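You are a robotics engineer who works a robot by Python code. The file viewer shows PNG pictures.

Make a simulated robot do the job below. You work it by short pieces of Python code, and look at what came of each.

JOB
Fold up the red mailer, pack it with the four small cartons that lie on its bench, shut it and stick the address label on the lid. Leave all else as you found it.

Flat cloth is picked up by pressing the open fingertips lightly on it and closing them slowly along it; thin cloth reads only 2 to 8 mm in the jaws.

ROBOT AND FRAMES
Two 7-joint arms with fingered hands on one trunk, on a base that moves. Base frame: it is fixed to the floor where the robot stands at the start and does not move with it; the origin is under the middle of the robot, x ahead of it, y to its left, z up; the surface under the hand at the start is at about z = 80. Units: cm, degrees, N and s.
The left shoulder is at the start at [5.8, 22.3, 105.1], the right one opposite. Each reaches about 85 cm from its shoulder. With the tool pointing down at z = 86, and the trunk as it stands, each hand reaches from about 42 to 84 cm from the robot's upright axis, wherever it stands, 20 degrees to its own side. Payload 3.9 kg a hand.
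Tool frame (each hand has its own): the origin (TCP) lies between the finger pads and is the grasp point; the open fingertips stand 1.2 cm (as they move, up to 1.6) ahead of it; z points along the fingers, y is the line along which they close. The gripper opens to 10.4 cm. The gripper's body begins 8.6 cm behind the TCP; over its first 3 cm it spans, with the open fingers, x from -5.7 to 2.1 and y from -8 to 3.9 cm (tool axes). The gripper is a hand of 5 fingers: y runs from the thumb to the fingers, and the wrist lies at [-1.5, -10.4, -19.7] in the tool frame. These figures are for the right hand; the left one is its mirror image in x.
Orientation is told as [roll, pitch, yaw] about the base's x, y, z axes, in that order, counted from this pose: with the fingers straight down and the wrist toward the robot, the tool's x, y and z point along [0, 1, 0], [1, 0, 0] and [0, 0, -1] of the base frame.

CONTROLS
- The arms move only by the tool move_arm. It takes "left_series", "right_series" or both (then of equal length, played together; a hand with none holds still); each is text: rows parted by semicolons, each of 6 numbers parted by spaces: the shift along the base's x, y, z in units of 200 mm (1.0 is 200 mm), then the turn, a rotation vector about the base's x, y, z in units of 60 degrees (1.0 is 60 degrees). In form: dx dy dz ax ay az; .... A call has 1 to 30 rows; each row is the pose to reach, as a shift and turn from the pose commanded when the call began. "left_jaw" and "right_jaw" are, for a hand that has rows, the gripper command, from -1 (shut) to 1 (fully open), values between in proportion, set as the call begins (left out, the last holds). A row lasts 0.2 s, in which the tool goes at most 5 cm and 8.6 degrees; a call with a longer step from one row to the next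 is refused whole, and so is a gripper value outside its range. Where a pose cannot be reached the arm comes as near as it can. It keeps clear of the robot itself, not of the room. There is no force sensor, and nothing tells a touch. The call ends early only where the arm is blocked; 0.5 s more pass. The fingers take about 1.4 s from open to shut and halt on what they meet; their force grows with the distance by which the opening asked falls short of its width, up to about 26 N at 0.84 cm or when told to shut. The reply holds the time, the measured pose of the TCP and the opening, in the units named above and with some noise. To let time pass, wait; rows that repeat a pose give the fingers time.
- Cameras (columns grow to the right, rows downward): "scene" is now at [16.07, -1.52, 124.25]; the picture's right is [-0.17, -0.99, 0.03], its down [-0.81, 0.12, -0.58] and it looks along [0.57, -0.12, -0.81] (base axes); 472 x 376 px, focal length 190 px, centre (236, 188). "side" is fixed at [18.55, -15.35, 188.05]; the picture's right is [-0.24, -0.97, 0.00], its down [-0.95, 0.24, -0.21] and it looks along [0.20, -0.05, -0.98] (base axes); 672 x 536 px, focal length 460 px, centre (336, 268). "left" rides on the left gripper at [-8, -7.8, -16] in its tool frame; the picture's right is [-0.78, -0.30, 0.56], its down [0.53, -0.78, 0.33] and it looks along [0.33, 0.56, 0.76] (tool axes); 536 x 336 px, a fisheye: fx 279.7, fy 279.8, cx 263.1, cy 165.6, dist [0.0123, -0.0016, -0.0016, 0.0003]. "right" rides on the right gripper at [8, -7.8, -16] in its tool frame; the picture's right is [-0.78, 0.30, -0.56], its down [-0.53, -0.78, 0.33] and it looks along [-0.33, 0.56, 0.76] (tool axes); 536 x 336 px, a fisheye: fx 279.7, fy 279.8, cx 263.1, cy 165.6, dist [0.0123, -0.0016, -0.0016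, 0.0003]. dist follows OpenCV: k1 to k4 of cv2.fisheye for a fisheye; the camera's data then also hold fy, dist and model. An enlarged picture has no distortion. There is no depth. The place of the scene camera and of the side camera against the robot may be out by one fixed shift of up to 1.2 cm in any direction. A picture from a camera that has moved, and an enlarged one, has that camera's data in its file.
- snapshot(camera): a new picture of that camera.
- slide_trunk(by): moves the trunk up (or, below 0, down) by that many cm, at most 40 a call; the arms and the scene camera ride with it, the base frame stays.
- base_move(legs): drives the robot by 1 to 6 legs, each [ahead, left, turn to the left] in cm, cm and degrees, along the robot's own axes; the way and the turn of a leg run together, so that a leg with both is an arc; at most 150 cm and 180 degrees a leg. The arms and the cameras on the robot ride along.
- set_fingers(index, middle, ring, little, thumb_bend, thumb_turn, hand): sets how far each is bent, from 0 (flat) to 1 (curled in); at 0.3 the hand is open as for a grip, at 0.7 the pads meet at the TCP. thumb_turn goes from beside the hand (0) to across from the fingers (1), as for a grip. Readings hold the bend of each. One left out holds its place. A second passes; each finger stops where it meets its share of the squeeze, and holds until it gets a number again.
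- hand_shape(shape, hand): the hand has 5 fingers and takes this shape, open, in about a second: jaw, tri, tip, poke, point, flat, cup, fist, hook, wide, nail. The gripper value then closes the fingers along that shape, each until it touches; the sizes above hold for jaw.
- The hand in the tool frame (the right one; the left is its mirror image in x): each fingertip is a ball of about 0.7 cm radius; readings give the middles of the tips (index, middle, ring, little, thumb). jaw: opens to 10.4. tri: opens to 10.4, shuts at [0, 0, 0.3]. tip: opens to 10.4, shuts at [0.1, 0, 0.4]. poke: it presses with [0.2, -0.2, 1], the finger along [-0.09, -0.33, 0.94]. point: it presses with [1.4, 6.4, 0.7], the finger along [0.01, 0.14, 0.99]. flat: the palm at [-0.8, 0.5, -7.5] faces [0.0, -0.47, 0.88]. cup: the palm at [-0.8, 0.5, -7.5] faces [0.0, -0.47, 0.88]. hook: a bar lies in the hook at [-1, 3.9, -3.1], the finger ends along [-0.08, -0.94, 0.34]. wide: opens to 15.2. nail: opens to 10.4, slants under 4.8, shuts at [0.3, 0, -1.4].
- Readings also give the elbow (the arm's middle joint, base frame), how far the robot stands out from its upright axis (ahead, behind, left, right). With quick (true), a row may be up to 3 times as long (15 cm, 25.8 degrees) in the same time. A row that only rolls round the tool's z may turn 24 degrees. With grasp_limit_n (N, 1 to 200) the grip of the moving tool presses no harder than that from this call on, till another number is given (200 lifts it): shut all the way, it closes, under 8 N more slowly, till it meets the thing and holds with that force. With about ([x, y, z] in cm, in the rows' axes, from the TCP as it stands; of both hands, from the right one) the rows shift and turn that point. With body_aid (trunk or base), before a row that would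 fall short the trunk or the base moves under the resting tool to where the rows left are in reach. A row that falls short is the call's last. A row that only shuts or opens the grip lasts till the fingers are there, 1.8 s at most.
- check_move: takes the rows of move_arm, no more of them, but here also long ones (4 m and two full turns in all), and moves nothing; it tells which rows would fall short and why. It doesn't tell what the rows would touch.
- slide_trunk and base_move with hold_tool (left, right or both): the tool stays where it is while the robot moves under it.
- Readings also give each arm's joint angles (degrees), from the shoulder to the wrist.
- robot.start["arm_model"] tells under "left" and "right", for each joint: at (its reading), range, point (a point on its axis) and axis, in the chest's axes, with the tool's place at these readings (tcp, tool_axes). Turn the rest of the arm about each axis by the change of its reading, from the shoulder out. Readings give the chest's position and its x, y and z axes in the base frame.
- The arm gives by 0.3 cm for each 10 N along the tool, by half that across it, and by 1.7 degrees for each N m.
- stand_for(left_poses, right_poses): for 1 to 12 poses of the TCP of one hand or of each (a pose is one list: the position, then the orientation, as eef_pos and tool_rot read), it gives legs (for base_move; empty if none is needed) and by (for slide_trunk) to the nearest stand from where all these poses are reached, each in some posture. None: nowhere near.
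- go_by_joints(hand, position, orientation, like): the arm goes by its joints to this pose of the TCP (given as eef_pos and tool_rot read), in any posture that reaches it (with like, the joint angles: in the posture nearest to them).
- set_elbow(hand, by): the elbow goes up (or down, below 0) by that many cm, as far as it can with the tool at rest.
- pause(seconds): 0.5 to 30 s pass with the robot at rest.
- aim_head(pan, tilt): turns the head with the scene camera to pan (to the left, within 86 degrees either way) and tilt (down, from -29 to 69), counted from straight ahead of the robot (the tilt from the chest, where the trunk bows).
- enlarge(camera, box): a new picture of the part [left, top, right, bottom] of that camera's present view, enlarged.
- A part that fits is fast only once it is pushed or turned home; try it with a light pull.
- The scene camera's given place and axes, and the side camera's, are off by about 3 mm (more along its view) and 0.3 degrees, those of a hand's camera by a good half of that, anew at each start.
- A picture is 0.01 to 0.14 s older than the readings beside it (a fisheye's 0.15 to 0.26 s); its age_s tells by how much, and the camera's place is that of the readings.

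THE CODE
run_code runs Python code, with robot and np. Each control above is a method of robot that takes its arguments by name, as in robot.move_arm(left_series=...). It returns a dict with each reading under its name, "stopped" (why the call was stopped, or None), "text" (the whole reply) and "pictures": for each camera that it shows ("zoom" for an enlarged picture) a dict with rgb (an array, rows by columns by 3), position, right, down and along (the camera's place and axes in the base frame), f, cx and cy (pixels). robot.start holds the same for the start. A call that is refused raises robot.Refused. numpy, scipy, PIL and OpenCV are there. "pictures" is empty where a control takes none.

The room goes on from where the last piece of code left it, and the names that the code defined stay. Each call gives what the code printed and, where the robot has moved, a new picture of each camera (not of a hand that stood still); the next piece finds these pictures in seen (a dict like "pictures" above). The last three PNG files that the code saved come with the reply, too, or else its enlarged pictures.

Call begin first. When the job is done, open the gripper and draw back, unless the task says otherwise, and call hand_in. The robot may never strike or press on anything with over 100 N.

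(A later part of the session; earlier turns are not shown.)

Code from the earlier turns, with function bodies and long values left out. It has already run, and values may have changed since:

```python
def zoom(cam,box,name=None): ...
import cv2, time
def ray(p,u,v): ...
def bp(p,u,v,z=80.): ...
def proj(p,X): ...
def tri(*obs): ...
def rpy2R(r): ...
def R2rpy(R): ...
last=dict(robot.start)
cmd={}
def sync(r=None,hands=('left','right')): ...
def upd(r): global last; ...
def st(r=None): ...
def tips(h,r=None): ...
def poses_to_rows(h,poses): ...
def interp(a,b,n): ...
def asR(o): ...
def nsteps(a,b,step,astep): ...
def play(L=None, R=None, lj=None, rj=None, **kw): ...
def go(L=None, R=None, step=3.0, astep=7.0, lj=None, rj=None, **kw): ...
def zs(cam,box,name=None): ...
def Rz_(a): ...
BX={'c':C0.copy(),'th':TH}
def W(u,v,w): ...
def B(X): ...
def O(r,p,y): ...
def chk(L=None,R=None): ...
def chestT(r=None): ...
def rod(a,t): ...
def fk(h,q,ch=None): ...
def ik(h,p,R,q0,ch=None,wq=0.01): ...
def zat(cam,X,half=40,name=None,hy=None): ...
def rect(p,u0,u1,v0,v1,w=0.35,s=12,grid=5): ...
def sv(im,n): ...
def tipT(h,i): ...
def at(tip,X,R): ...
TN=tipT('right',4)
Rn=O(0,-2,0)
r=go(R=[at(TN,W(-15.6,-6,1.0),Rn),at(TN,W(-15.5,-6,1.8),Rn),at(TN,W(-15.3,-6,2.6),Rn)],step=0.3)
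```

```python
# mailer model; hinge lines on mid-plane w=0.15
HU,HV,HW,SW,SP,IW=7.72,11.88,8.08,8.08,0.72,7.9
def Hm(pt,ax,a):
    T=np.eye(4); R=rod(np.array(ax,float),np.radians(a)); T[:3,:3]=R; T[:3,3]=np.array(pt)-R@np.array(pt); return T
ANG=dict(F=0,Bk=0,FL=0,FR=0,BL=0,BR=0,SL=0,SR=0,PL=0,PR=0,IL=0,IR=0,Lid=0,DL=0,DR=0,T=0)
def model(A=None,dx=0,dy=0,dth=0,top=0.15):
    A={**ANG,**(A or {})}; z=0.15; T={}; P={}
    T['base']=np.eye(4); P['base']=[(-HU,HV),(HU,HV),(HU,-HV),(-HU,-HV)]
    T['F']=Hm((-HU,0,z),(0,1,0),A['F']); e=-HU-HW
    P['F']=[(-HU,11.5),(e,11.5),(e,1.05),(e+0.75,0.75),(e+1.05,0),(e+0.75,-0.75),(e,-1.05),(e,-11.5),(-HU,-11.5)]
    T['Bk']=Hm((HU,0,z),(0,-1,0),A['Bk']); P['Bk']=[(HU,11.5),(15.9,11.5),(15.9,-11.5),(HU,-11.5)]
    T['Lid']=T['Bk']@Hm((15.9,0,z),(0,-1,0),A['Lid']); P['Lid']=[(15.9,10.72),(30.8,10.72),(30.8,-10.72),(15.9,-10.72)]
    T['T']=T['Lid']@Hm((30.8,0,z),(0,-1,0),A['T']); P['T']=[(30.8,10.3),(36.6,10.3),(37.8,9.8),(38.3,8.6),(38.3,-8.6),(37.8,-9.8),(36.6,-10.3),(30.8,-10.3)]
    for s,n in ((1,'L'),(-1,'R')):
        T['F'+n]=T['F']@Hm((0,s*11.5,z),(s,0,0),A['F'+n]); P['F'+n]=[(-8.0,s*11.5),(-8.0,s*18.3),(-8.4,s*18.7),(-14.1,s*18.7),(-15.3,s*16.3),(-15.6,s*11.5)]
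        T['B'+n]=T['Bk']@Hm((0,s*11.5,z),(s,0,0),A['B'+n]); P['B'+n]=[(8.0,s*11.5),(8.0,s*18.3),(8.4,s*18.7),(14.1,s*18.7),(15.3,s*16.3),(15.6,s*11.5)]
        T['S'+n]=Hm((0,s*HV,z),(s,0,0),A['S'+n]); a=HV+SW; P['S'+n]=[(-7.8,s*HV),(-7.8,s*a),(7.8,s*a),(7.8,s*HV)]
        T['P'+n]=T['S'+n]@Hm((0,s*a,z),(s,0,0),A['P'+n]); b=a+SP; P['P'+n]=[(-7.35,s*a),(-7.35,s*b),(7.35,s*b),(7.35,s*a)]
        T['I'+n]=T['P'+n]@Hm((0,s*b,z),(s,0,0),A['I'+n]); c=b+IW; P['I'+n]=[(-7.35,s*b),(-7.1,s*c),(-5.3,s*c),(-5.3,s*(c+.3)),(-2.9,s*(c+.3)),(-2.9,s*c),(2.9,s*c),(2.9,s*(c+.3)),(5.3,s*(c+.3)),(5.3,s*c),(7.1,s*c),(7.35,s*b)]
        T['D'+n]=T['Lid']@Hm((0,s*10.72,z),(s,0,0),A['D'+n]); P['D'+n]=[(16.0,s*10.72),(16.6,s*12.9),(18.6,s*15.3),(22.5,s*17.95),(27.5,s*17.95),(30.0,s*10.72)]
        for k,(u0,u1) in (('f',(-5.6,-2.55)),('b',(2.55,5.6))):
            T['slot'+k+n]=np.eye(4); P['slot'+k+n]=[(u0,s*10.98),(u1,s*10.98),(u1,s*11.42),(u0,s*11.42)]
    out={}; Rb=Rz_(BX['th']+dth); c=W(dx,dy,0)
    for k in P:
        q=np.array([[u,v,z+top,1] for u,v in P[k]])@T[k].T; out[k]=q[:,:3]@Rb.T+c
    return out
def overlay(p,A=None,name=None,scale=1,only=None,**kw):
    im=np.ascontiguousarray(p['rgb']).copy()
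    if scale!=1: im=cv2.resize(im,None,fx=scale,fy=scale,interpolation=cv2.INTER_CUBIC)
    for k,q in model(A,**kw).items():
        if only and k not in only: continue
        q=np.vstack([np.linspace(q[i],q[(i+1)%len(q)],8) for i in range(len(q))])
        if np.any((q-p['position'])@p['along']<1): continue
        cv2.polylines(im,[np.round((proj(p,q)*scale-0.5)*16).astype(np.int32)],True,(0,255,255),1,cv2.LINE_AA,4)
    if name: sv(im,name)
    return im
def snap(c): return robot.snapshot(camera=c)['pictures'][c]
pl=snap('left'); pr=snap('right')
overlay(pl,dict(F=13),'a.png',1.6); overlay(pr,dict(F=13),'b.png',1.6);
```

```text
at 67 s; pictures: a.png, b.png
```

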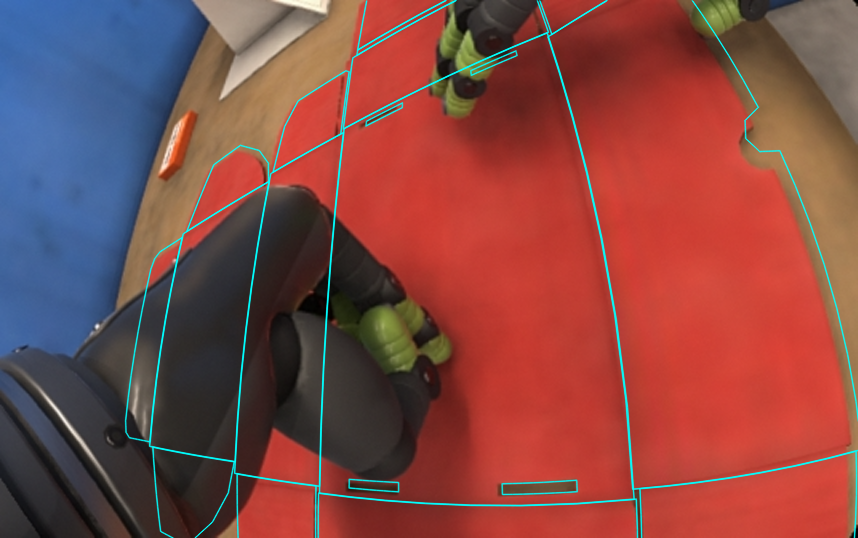

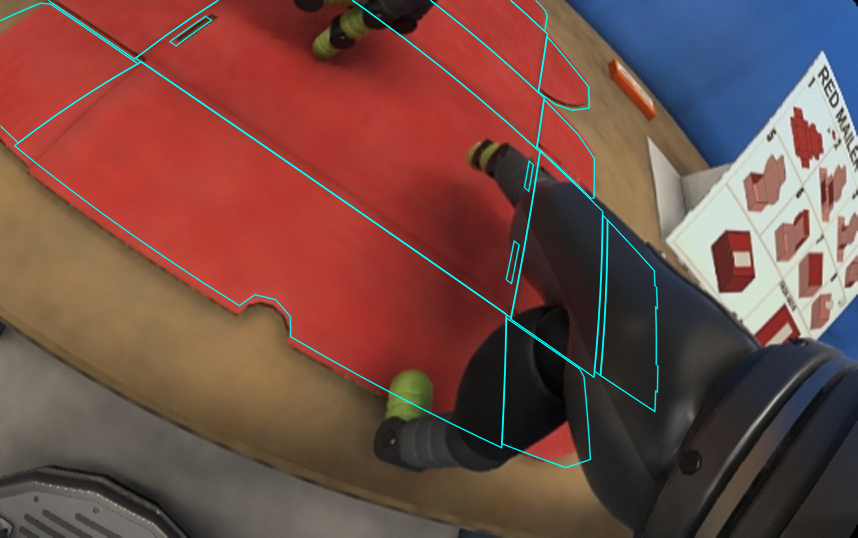

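```python
for a,b in [((775,170),(238,314)),((752,124),(291,345)),((850,442),(33,171))]:
    X,e=tri((pl,a[0]/1.6,a[1]/1.6),(pr,b[0]/1.6,b[1]/1.6)); print(B(X),e)
z=zat('scene',W(-14,3,1),45,'b.png')
```

```text
[-15.43   0.96   0.8 ] [0.1, 0.1]
[-15.38  -1.39   0.75] [0.08, 0.08]
[-15.47  11.11   0.75] [0.23, 0.23]
at 67 s; pictures: b.png
```

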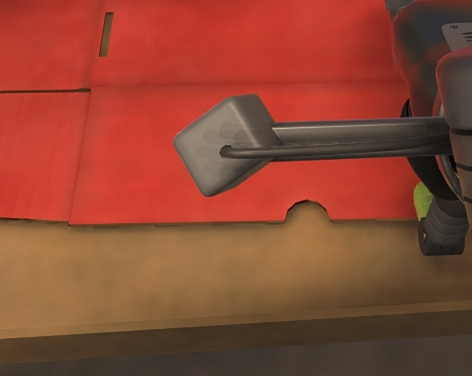

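```python
r=go(L=(W(1,4,5),None),R=at(TN,W(-18,-4,4),Rn))
r=upd(robot.hand_shape(shape='jaw',hand='left')); r=upd(robot.pause(seconds=1))
r=go(L=[(W(3,2,4),O(0,0,-85)),(W(3,2,1.7),O(0,0,-85))])
for w in (1.4,1.2,1.0,0.8):
    r=go(L=(W(3,2,w),None)); print(w,B(r['left_eef_pos']),B(tips('left'))[:,2],r['left_bend'])
st()
pl=snap('left'); pr=snap('right')
overlay(pl,{},'a.png',1.6); overlay(pr,{},'b.png',1.6);
```

```text
1.4 [3.03 2.   1.46] [1.03 1.07 1.41 3.44 1.39] [0.32, 0.3, 0.3, 0.3, 0.35, 0.97]
1.2 [2.94 1.9  1.36] [0.94 0.98 1.32 3.35 1.28] [0.32, 0.3, 0.3, 0.3, 0.35, 0.97]
1.0 [2.95 1.89 1.31] [1.03 0.97 1.31 3.34 1.2 ] [0.32, 0.3, 0.3, 0.3, 0.35, 0.97]
left off by [ 0.03 -0.07  0.47] 1.0
0.8 [3.04 1.93 1.27] [1.02 0.97 1.31 3.35 1.12] [0.32, 0.3, 0.3, 0.3, 0.35, 0.97]
left [38.99 -7.66 81.32] [  0.4  -0.9 -91.4] gap 9.64 jaw elb [18.87 23.49 95.12] q [ 80.  18. -60.  67.  89. -75. -45.]
right [ 19.8  -11.76  82.51] [ 0.3 -2.  -6.4] gap 10.6 fingers elb [ 11.78 -42.08 105.23] q [100.  27. -98. 133.  48. -95. 106.]
t 72.7 base [-19.62, -3.0, -6.5] chest [-18.25, -3.27, 105.8]
at 73 s; pictures: scene, right, left, side, a.png, b.png
```

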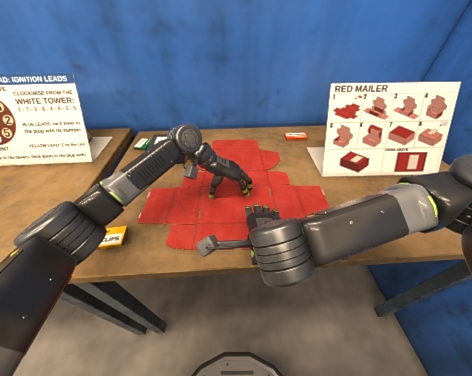

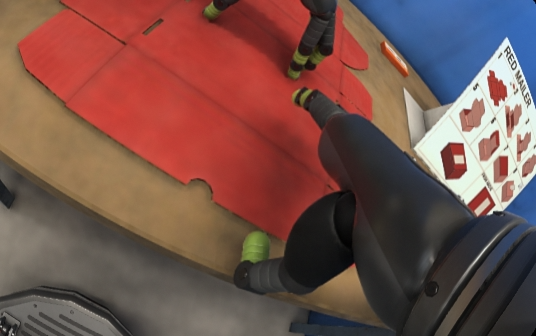

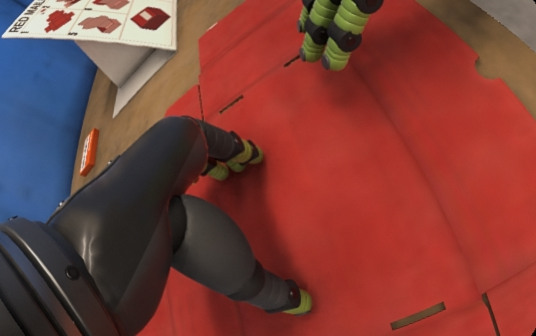

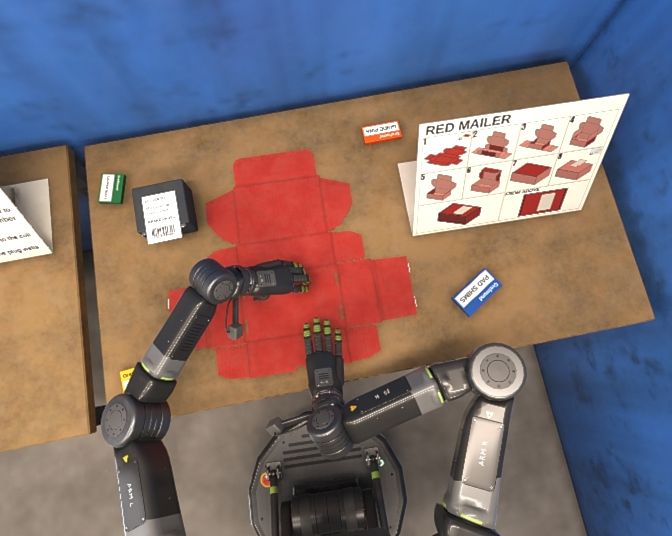

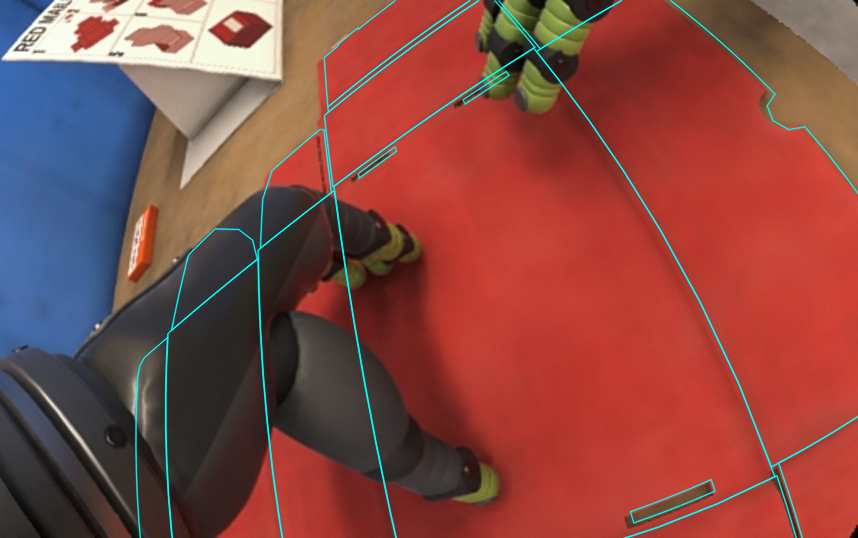

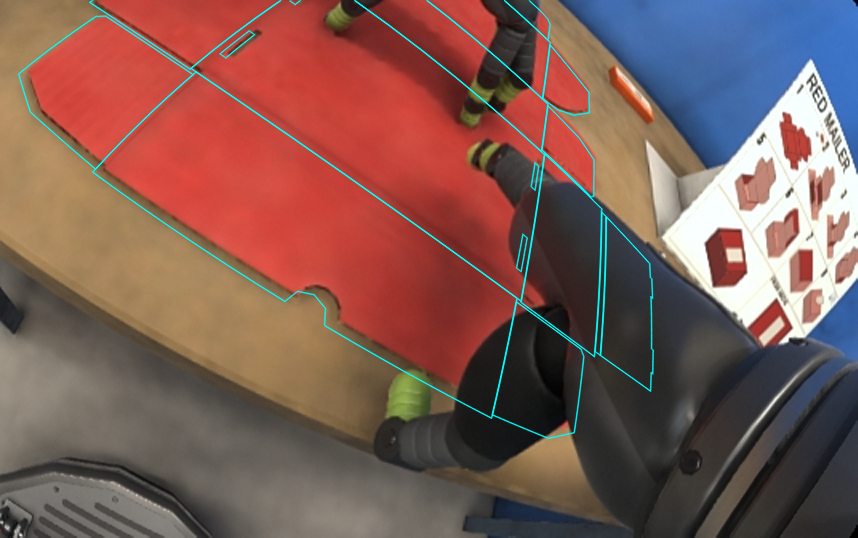

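```python
def rep(h,i): print(B(tips(h)[i]),'bend',last[h+'_bend'][i],last[h+'_fingertips'][i],'tcp err',B(last[h+'_eef_pos'])-B(cmd[h][0]))
r=go(R=[at(TN,W(-17,-4,1.5),Rn),at(TN,W(-17,-4,0.7),Rn)],step=1); rep('right',4)
for u in [-16.2,-15.8,-15.4,-15.1]:
    r=go(R=at(TN,W(u,-4,0.7),Rn),step=0.2); rep('right',4)
z=zat('right',W(-15.5,-1.5,0.5),60,'a.png')
r=go(R=[at(TN,W(-15.1,-4,1.2),Rn),at(TN,W(-15.0,-4,2.0),Rn)],step=0.2); rep('right',4)
z=zat('right',W(-15.5,-1.5,1.5),60,'b.png')
```

```text
[-17.16  -4.15   0.73] bend 0.41 [0.21, -2.43, -1.46] tcp err [ 0.02 -0.12  0.16]
[-16.36  -4.15   0.63] bend 0.41 [0.21, -2.43, -1.46] tcp err [ 0.02 -0.12  0.06]
[-16.09  -4.28   0.75] bend 0.41 [0.04, -2.49, -1.55] tcp err [-0.04 -0.07  0.09]
[-15.74  -4.16   0.76] bend 0.4 [0.09, -2.62, -1.54] tcp err [ 0.03 -0.01  0.11]
[-15.51  -4.21   0.77] bend 0.4 [0.13, -2.64, -1.46] tcp err [-0.02 -0.09  0.2 ]
[-15.03  -4.16   1.87] bend 0.41 [0.17, -2.42, -1.53] tcp err [ 0.15 -0.09 -0.07]
at 82 s; pictures: scene, right, side, a.png, b.png
```

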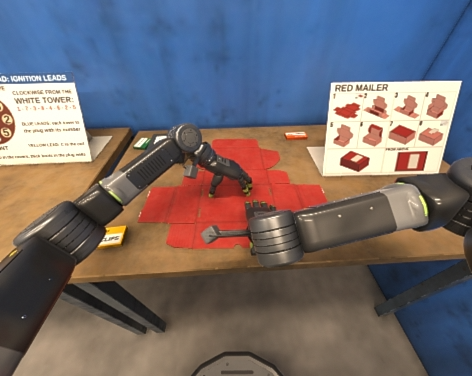

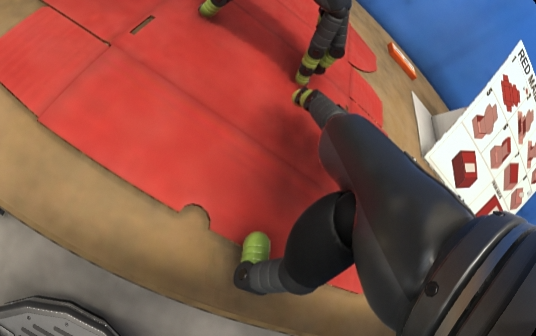

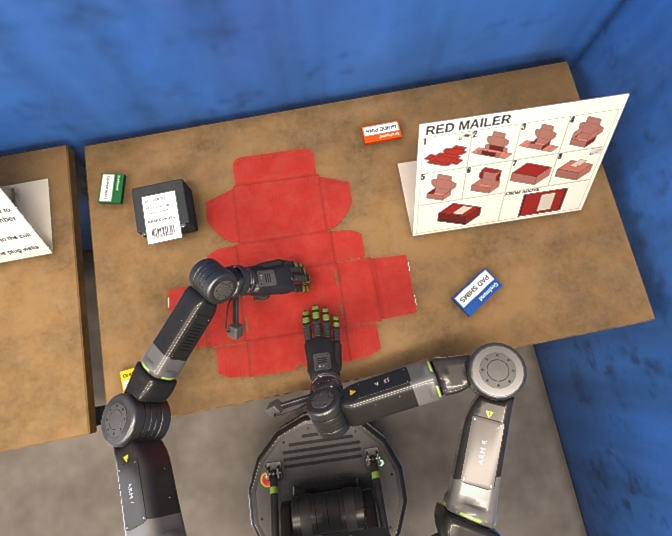

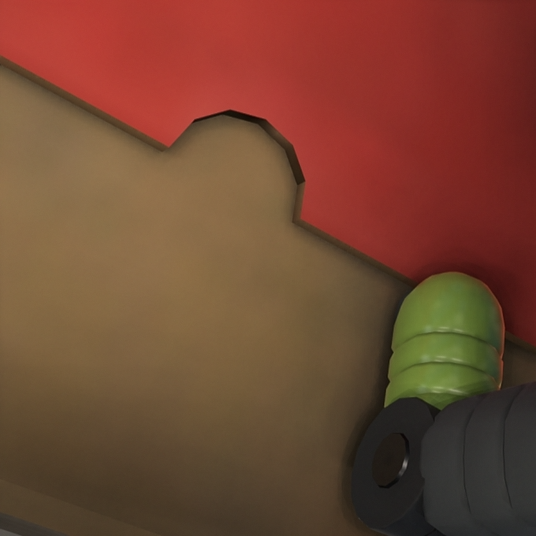

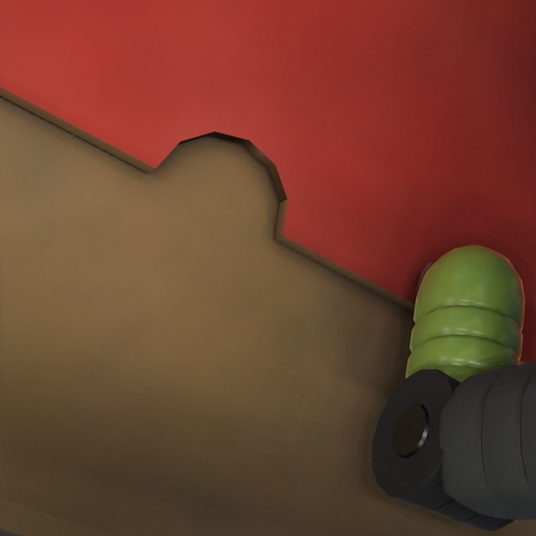

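```python
r=go(R=[at(TN,W(-16,-5,6),Rn),at(TN,W(-16,-16,10),O(0,-10,15))])
r=upd(robot.set_fingers(index=1,middle=1,ring=1,little=1,hand='right'))
# re-place left pin nearer the front crease
r=go(L=[(W(3,2,3),None),(W(-0.5,4,3),None),(W(-0.5,4,1.6),None)]); r=go(L=(W(-0.5,4,0.85),None),step=0.4)
r=go(L=(W(-8.8,4,0.85),O(0,0,-83)),step=1.0); st()
pl=snap('left'); pr=snap('right')
sv(rect(pr,-30,15,-25,32,s=14),'a.png');sv(rect(pl,-30,15,-25,32,s=14),'b.png')
```

```text
left [27.39 -4.36 81.21] [  0.4  -1.1 -89.2] gap 9.61 jaw elb [15.19 32.89 92.61] q [ 72.  34. -61. 103.  84. -71. -23.]
right [ 20.63 -23.12  88.88] [  0.1 -10.2   8.4] gap 3.17 fingers elb [ -2.98 -55.24 107.59] q [108.  61. -96. 143.  48. -71.  75.]
t 92.2 base [-19.62, -3.0, -6.5] chest [-18.33, -3.24, 105.87]
at 92 s; pictures: scene, right, left, side, a.png, b.png
```

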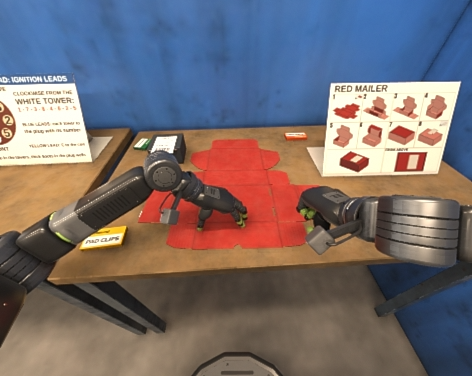

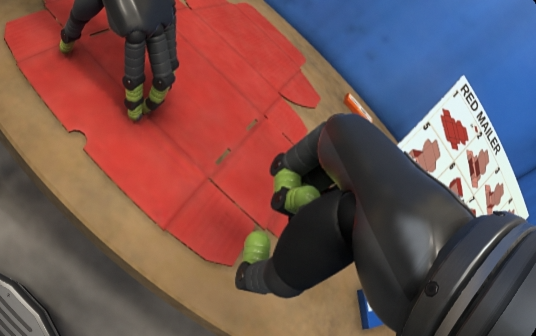

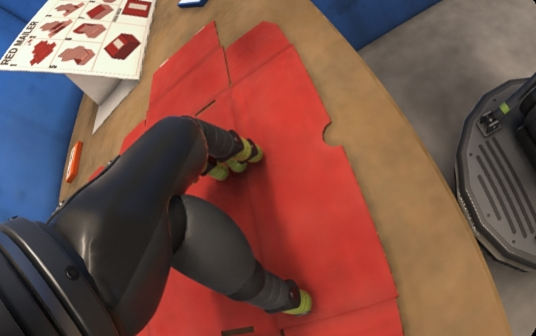

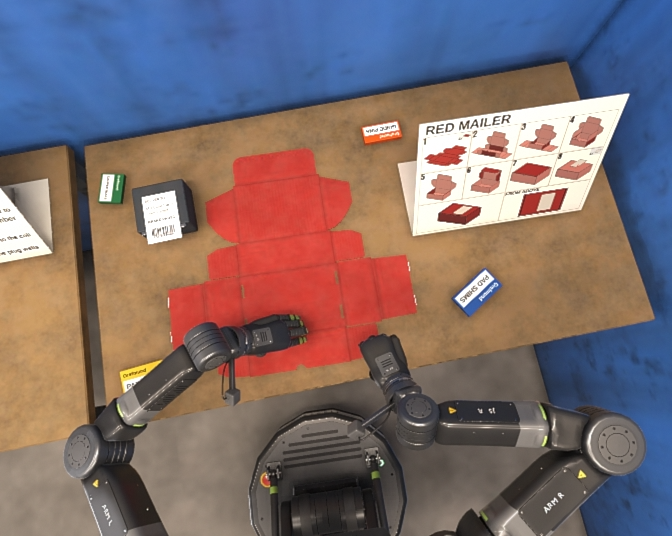

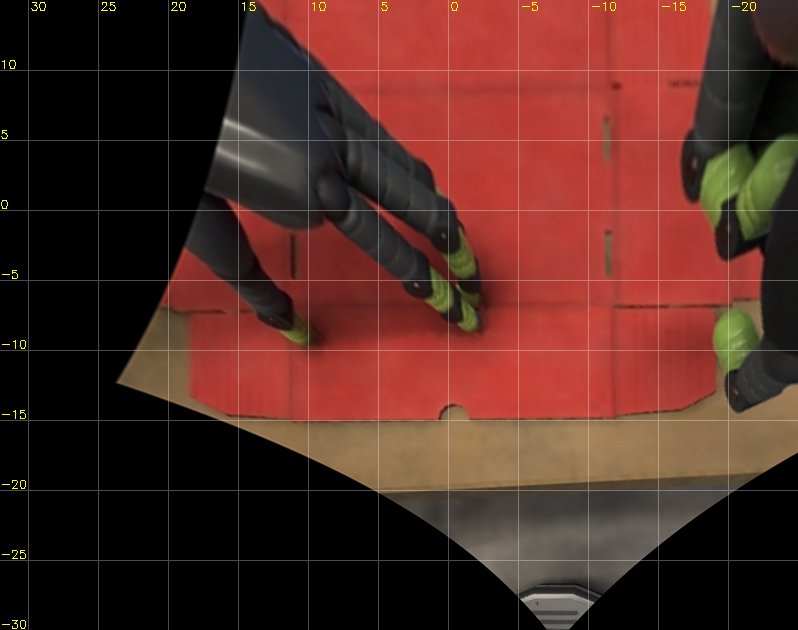

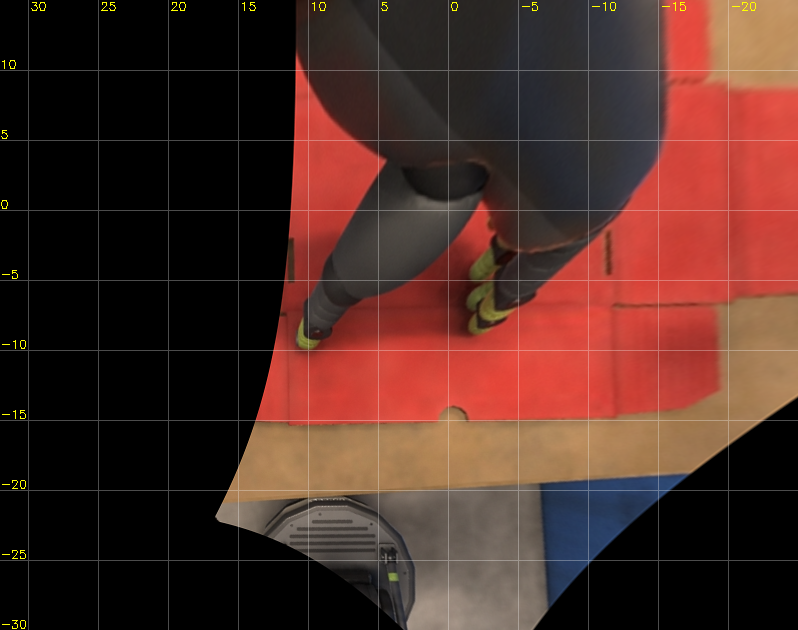

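```python
def shape(h,s,wait=1.5):
    upd(robot.hand_shape(shape=s,hand=h)); 
    if wait: upd(robot.pause(seconds=wait))
    print(h,s,last[h+'_bend'],last[h+'_fingertips'])
def fing(h,wait=1.5,**k):
    upd(robot.set_fingers(hand=h,**k))
    if wait: upd(robot.pause(seconds=wait))
    print(h,last[h+'_bend'],last[h+'_fingertips'])
r=go(L=(W(-8.8,4,7),None),R=(W(-10,-22,14),O(0,-10,15)))
shape('left','flat')
TM=tipT('left',1); Rf=O(0,-10,-35)
r=go(L=at(TM,W(4,0,4),Rf))
for w in (1.4,1.1,0.9,0.7,0.5):
    r=go(L=at(TM,W(4,0,w),Rf),step=1); print(w,B(tips('left'))[:,2],r['left_bend'],B(last['left_eef_pos'])-B(cmd['left'][0]))
r=go(L=at(TM,W(0,0,0.5),Rf),step=0.7)
pl=snap('left'); pr=snap('right')
sv(rect(pl,-30,15,-25,32,s=14),'b.png')
```

```text
left flat [0.01, 0.0, 0.0, 0.0, 0.7, 0.0] [[-1.05, 9.28, -2.09], [1.06, 10.65, -1.95], [3.25, 9.77, -2.3], [5.53, 7.67, -3.58], [-4.07, 5.58, -4.69]]
1.4 [1.24 1.34 1.54 2.45 3.14] [0.01, 0.0, 0.0, 0.0, 0.7, 0.0] [-0.01 -0.03 -0.06]
1.1 [1.01 1.05 1.25 2.16 2.85] [0.01, 0.0, 0.0, 0.0, 0.7, 0.0] [-0.15  0.13 -0.05]
0.9 [0.94 0.98 1.18 2.09 2.78] [0.01, 0.0, 0.0, 0.0, 0.7, 0.0] [-0.14  0.06  0.08]
0.7 [0.74 0.79 0.98 1.88 2.53] [0.0, 0.0, 0.0, 0.0, 0.7, 0.0] [-0.16  0.11  0.02]
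0.5 [0.9  0.77 0.84 1.74 2.39] [0.0, 0.0, 0.0, 0.0, 0.7, 0.0] [-0.13  0.16  0.07]
at 106 s; pictures: scene, right, left, side, b.png
```

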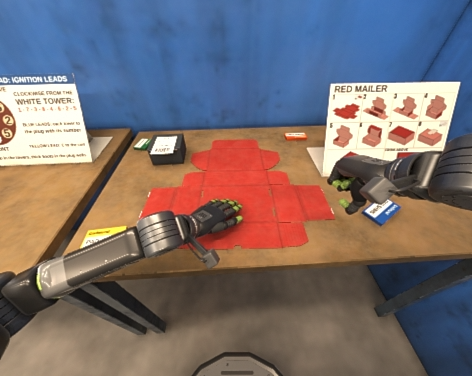

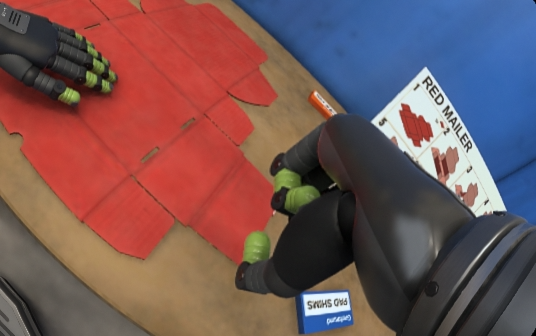

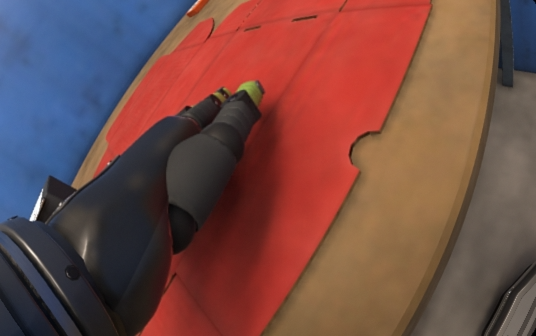

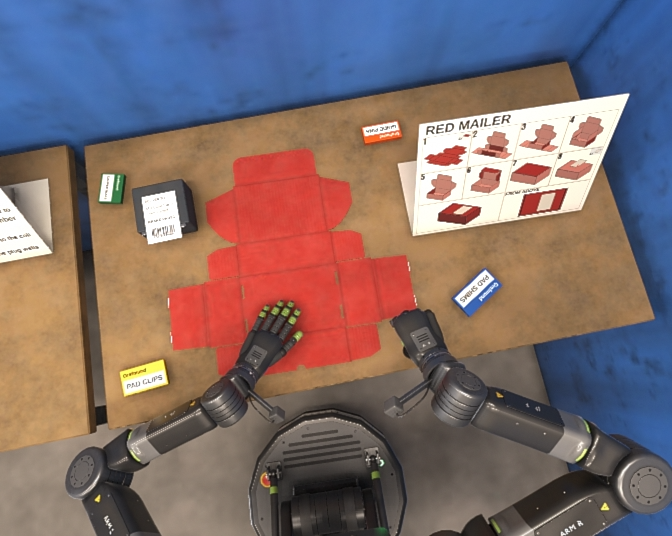

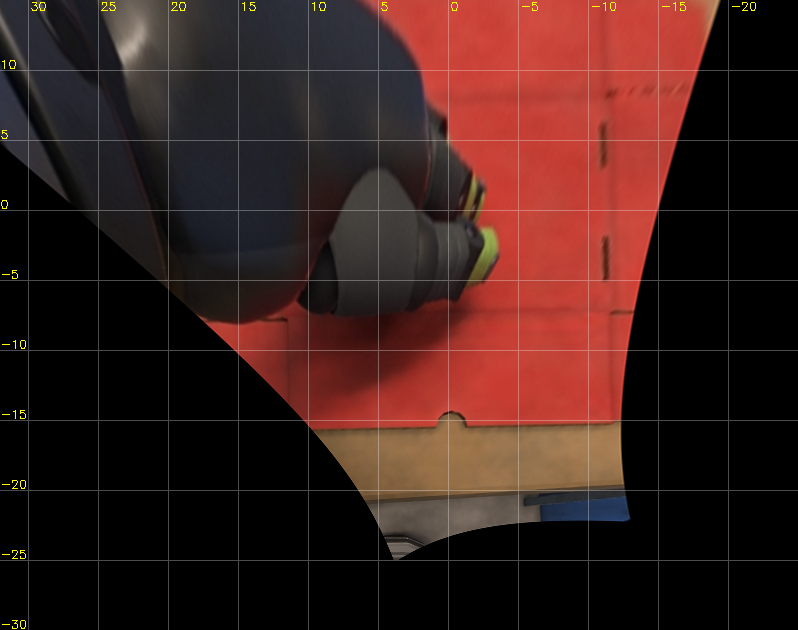

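```python
r=go(L=[at(TM,W(0,0,2),Rf),at(TM,W(4,0,2),Rf)])
for w in (0.5,0.2,-0.1):
    r=go(L=at(TM,W(4,0,w),Rf),step=0.5); print(w,B(tips('left'))[:,2],r['left_bend'],B(last['left_eef_pos'])-B(cmd['left'][0]))
r=go(L=at(TM,W(0,0,-0.1),Rf),step=0.7); print(B(tips('left')),r['left_bend'],B(last['left_eef_pos'])-B(cmd['left'][0]))
pl=snap('left'); pr=snap('right')
sv(rect(pr,-30,15,-25,32,s=10),'b.png')
```

```text
left off by [0.02 0.21 0.39] 0.9
0.5 [1.68 0.87 1.22 2.1  2.75] [0.0, 0.0, 0.0, 0.0, 0.7, 0.0] [-0.    0.21  0.39]
0.2 [1.04 0.88 0.79 1.49 2.13] [0.0, 0.0, 0.0, 0.0, 0.7, 0.0] [0.03 0.07 0.1 ]
-0.1 [1.   0.73 0.76 1.43 2.05] [0.0, 0.0, 0.0, 0.0, 0.7, 0.0] [0.07 0.13 0.28]
left off by [0.25 0.15 0.5 ] 1.5
[[-1.89 -0.97  1.26]
 [ 0.31  0.32  0.79]
 [ 0.64  2.7   0.83]
 [ 0.04  5.8   1.69]
 [-7.26 -0.84  2.29]] [0.0, 0.0, 0.01, 0.0, 0.7, 0.0] [0.24 0.17 0.5 ]
at 111 s; pictures: scene, left, side, b.png
```

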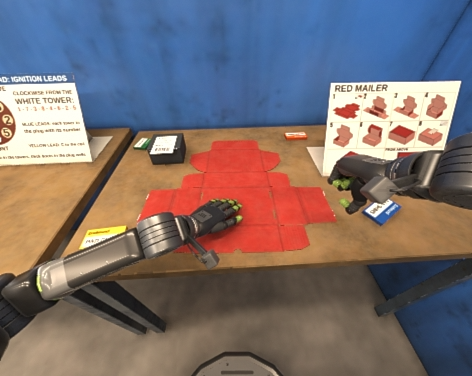

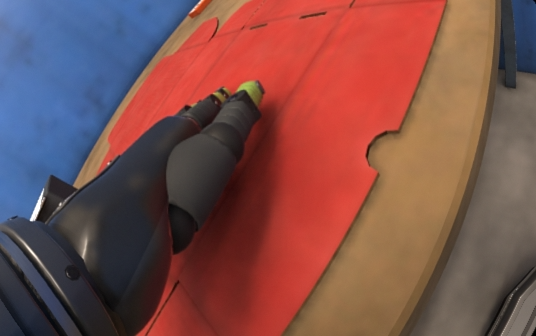

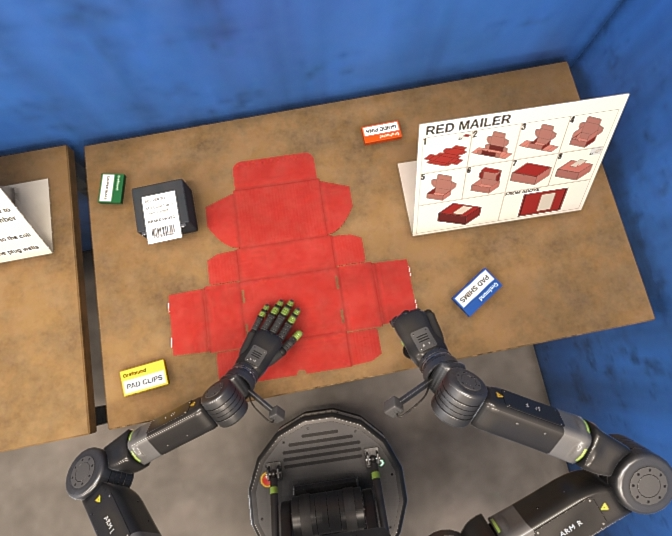

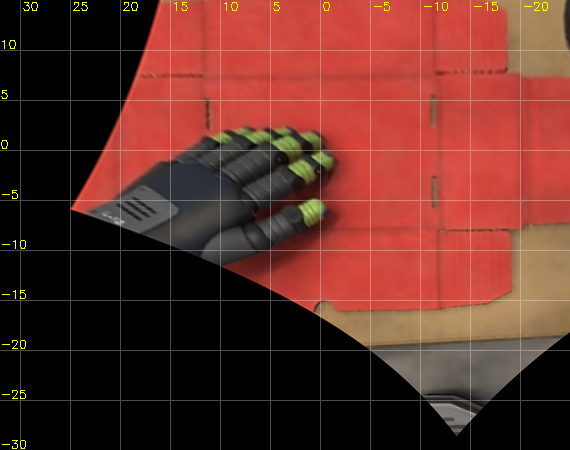

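```python
r=go(L=at(TM,W(0,0,6),Rf))
upd(robot.hand_shape(shape='poke',hand='left')); shape('right','poke',2.0); print(last['left_fingertips'])
TL=tipT('left',0); TR=tipT('right',0)
RL=O(0,0,-25); RR=O(0,0,25)
r=go(L=[at(TL,W(4,15,9),RL),at(TL,W(9.3,23,4),RL)],R=[at(TR,W(0,-22,9),RR),at(TR,W(9.3,-23,4),RR)])
for w in (1.2,0.9,0.7,0.55):
    r=go(L=at(TL,W(9.3,23,w),RL),R=at(TR,W(9.3,-23,w),RR),step=1); print(w); rep('left',0); rep('right',0)
```

```text
right poke [0.71, 0.93, 0.95, 0.96, 1.0, 1.0] [[0.25, 0.11, 0.31], [-0.91, -0.41, -4.72], [-2.5, -0.72, -5.51], [-3.7, -0.8, -6.06], [0.61, -0.36, -4.07]]
[[-0.2, -0.06, 0.26], [0.9, -0.32, -4.63], [2.45, -0.68, -5.4], [3.69, -0.84, -6.22], [-0.64, -0.42, -4.06]]
1.2
[ 9.2  23.1   1.25] bend 0.71 [-0.2, -0.06, 0.26] tcp err [-0.1   0.1   0.05]
[  9.19 -23.09   1.21] bend 0.71 [0.25, 0.11, 0.31] tcp err [-0.11 -0.09  0.01]
0.9
[ 9.2  23.07  1.05] bend 0.71 [-0.2, -0.06, 0.26] tcp err [-0.1   0.07  0.15]
[  9.25 -23.     0.96] bend 0.71 [0.25, 0.11, 0.31] tcp err [-0.05 -0.    0.06]
0.7
[ 9.15 23.21  0.82] bend 0.71 [-0.2, -0.06, 0.26] tcp err [-0.15  0.21  0.12]
[  9.27 -22.97   0.82] bend 0.71 [0.25, 0.11, 0.31] tcp err [-0.03  0.03  0.12]
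0.55
[ 9.25 23.17  0.81] bend 0.71 [-0.2, -0.06, 0.26] tcp err [-0.05  0.18  0.26]
[  9.3  -22.95   0.8 ] bend 0.71 [0.25, 0.11, 0.31] tcp err [0.   0.05 0.25]
at 123 s; pictures: scene, right, left, side
```

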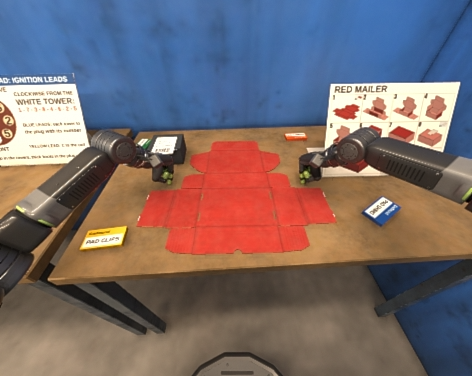

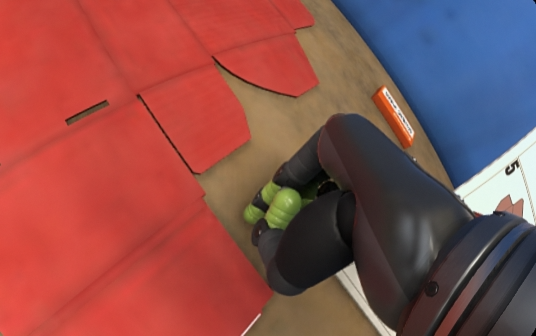

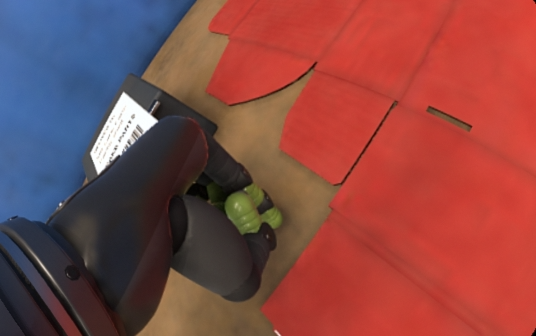

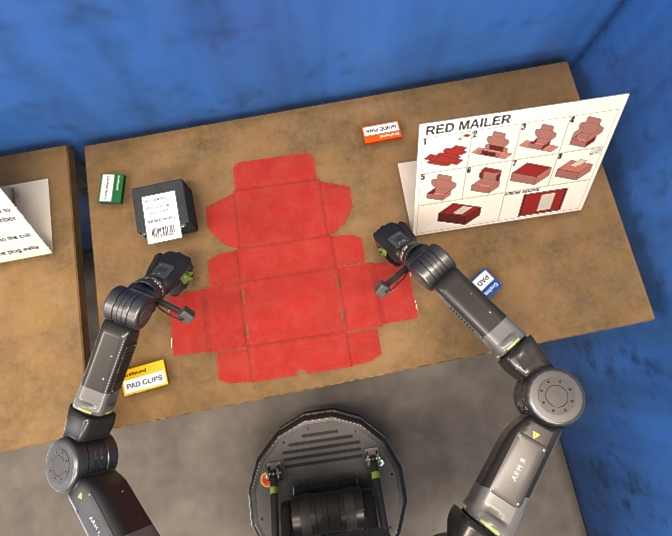

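```python
r=go(L=[at(TL,W(9.3,23,0.75),RL),at(TL,W(-0.75,22.8,0.75),RL)],R=[at(TR,W(9.3,-23,0.75),RR),at(TR,W(1.55,-23.2,0.75),RR)],step=0.8); rep('left',0); rep('right',0)
pl=snap('left'); pr=snap('right')
sv(np.hstack([rect(pl,-28,15,0,32,s=14),rect(pr,-28,15,-32,0,s=14)]),'b.png')
```

```text
[-0.78 23.01  0.94] bend 0.71 [-0.2, -0.06, 0.26] tcp err [-0.03  0.21  0.19]
[  1.51 -23.35   0.94] bend 0.71 [0.19, 0.03, 0.33] tcp err [ 0.01 -0.06  0.21]
at 126 s; pictures: scene, right, left, side, b.png
```

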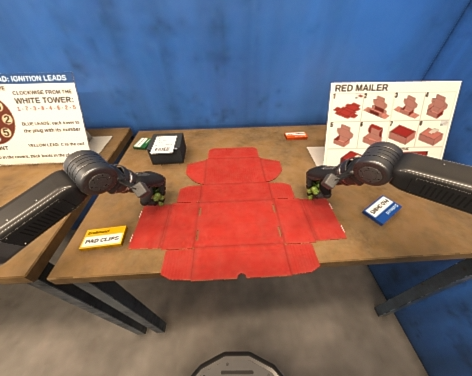

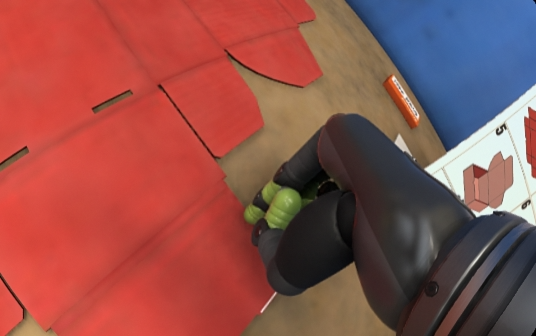

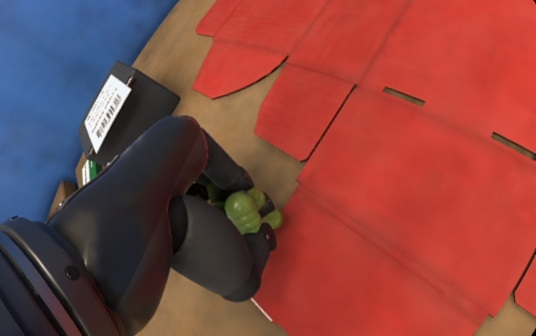

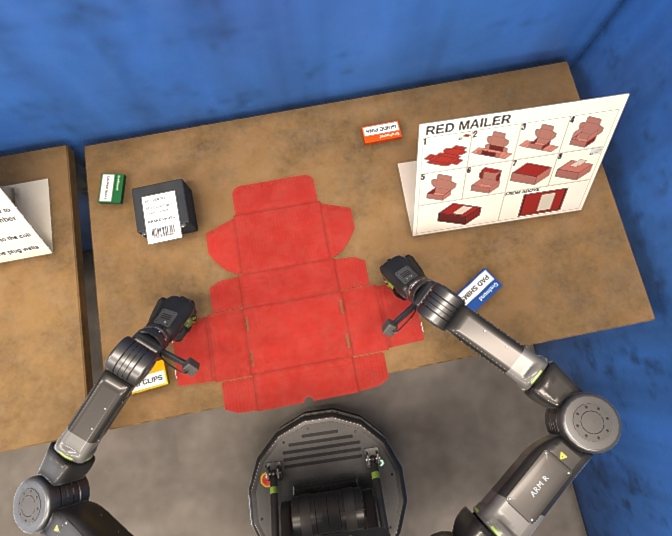

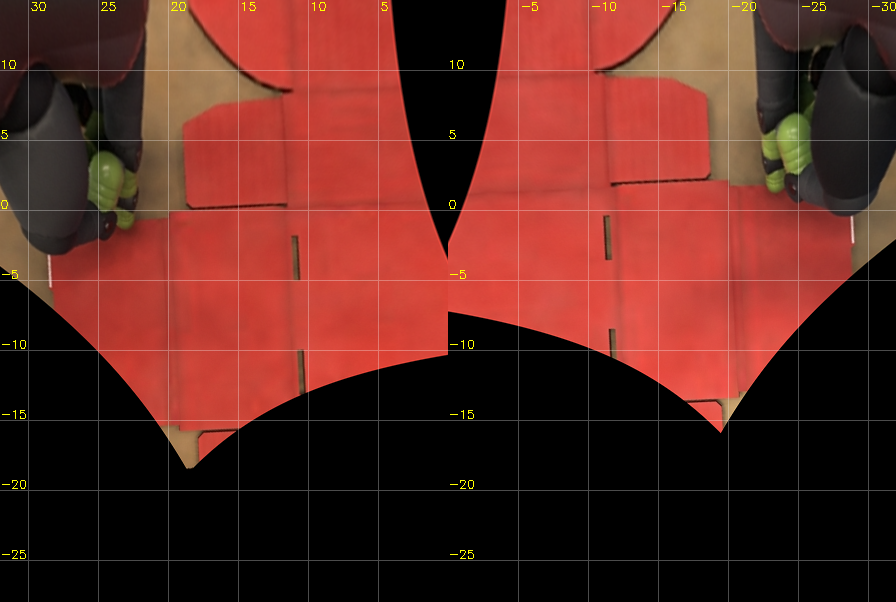

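```python
def reframe(du,dv,dth):
    BX['c']=W(du,dv,0); BX['th']+=dth; print(BX)
r=go(L=at(TL,W(-0.5,22.8,9),RL),R=at(TR,W(1.8,-23.2,9),RR))
reframe(-6.76,-0.5,3.6)
r=upd(robot.base_move(legs=[[-9,-2.5,3.5]])); sync(); st()
upd(robot.hand_shape(shape='jaw',hand='left')); shape('right','nail',1.0)
r=go(R=(None,None),rj=-0.4); fing('right',1.5,index=1)
TN=tipT('right',4)
r=go(L=[(W(-2,12,8),O(0,0,-60)),(W(-2,6,4),O(0,0,-85))],lj=0.3,R=at(TN,W(-19,-6,7),O(0,-15,5)))
print(last['left_fingertips'])
pl=snap('left'); pr=snap('right')
overlay(pl,{},'a.png',1.6); overlay(pr,{},'b.png',1.6);
```

```text
{'c': array([28.98, -8.97, 80.05]), 'th': -2.9}
left [27.63 15.41 89.39] [  0.1  -0.1 -27.9] gap 0.0 poke elb [-1.3  41.21 97.6 ] q [ 75.  52. -50. 104.  68. -78.  19.]
right [ 27.56 -31.37  89.41] [ 0.2 -0.3 22.1] gap 0.01 poke elb [ -6.5  -54.27 107.78] q [108.  56. -94.  99.  83. -56.  21.]
t 128.6 base [-29.22, -4.79, -2.9] chest [-27.4, -4.95, 105.82]
right nail [0.3, 0.93, 0.95, 0.96, 0.3, 0.97] [[0.02, 5.79, 0.27], [-0.91, -0.41, -4.72], [-2.5, -0.72, -5.51], [-3.64, -0.76, -6.16], [0.06, -5.97, 0.22]]
right [1.0, 0.93, 0.95, 0.96, 0.5, 1.0] [[0.56, -0.62, -5.85], [-0.91, -0.41, -4.72], [-2.5, -0.72, -5.51], [-3.67, -0.78, -6.11], [0.09, -2.4, -1.39]]
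[[-0.59, 4.08, 0.46], [1.09, 4.1, 0.37], [2.67, 4.19, 0.01], [4.2, 4.34, -1.16], [-0.06, -4.05, 0.32]]
at 139 s; pictures: scene, right, left, side, a.png, b.png
```

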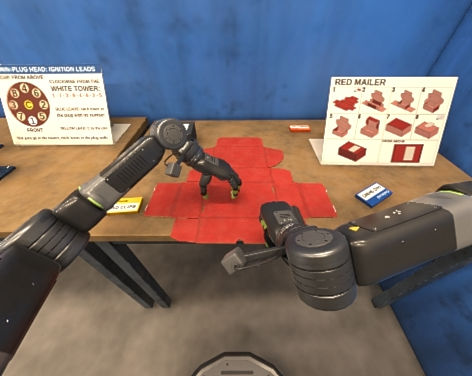

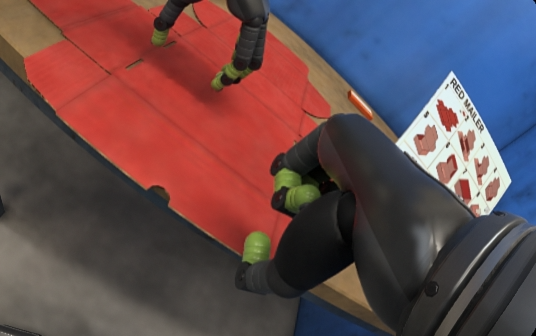

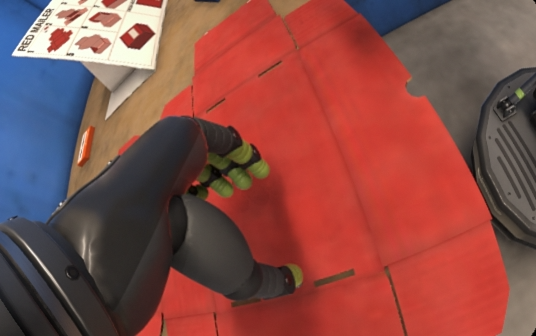

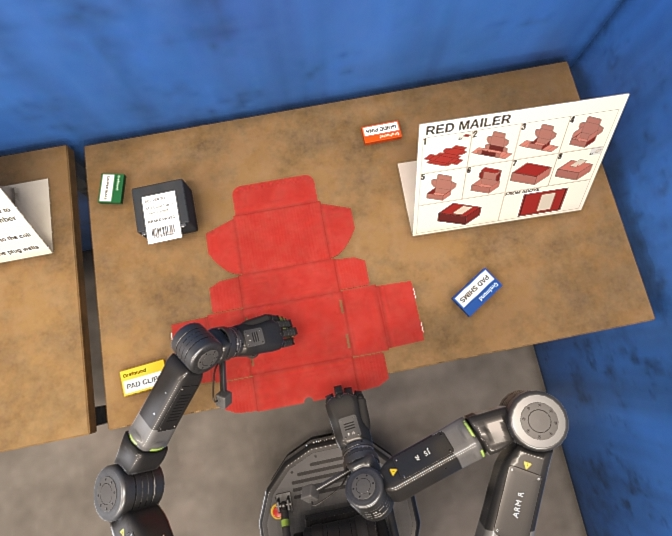

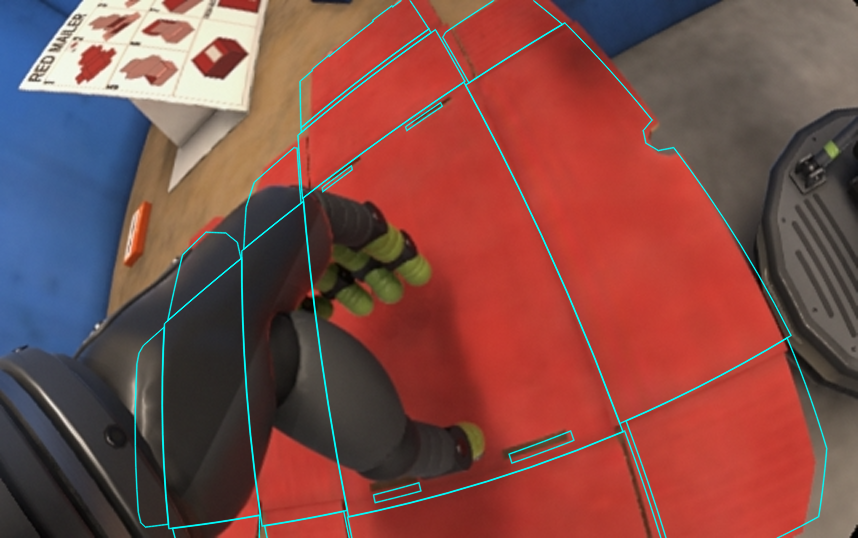

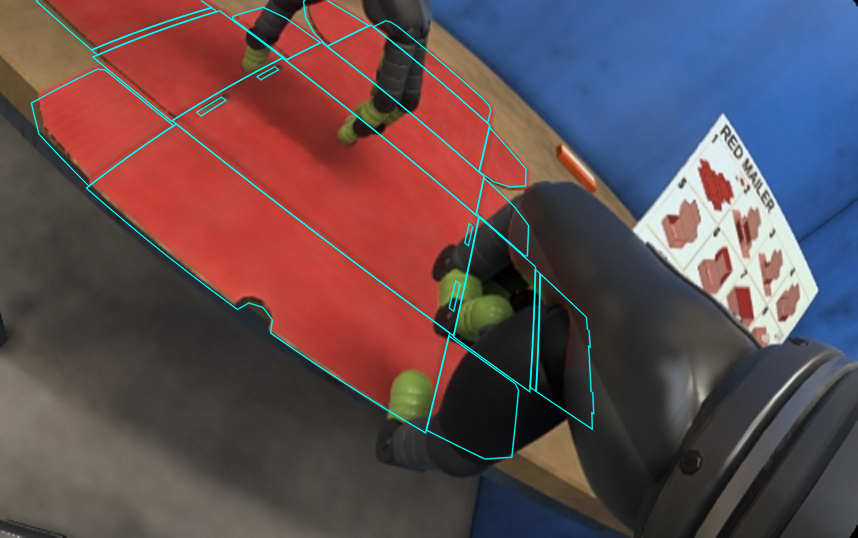

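```python
reframe(0.0,-0.25,-1.1)
r=go(L=[(W(0,6,3),O(0,0,-88)),(W(0,6,1.7),None)]); r=go(L=(W(0,6,0.95),None),step=0.4); rep('left',0)
Rt=O(0,-15,5)
def arcF(th,r_=6.9,off=0.85,v=-4.5):
    t=np.radians(th); return W(-HU-r_*np.cos(t)-off*np.sin(t),v,0.15+r_*np.sin(t)-off*np.cos(t))
r=go(R=[at(TN,W(-18,-4.5,3),Rt),at(TN,W(-18,-4.5,-1.1),Rt)],step=1.5); rep('right',4)
r=go(R=at(TN,W(-14.7,-4.5,-1.1),Rt),step=0.7); rep('right',4)
r=go(R=[at(TN,arcF(a),Rt) for a in range(0,46,5)],step=1); rep('right',4); rep('left',0)
pl=snap('left'); pr=snap('right')
overlay(pl,dict(F=45),'a.png',1.6); overlay(pr,dict(F=45),'b.png',1.6);
```

```text
{'c': array([28.96, -9.22, 80.05]), 'th': -4.0}
left off by [ 0.04 -0.02  0.51] 0.4
[-0.41  1.89  1.02] bend 0.44 [-0.59, 4.08, 0.46] tcp err [ 0.04 -0.01  0.51]
[-18.11  -4.47  -1.14] bend 0.5 [0.09, -2.4, -1.39] tcp err [-0.12  0.04 -0.06]
[-14.79  -4.61  -1.14] bend 0.5 [0.09, -2.4, -1.39] tcp err [-0.1  -0.09 -0.06]
[-13.39  -4.45   4.14] bend 0.49 [0.1, -2.5, -1.25] tcp err [-0.13  0.05 -0.13]
[-0.42  2.33  1.29] bend 0.47 [-0.63, 3.62, 0.39] tcp err [ 0.08 -0.03  0.72]
at 147 s; pictures: scene, right, left, side, a.png, b.png
```

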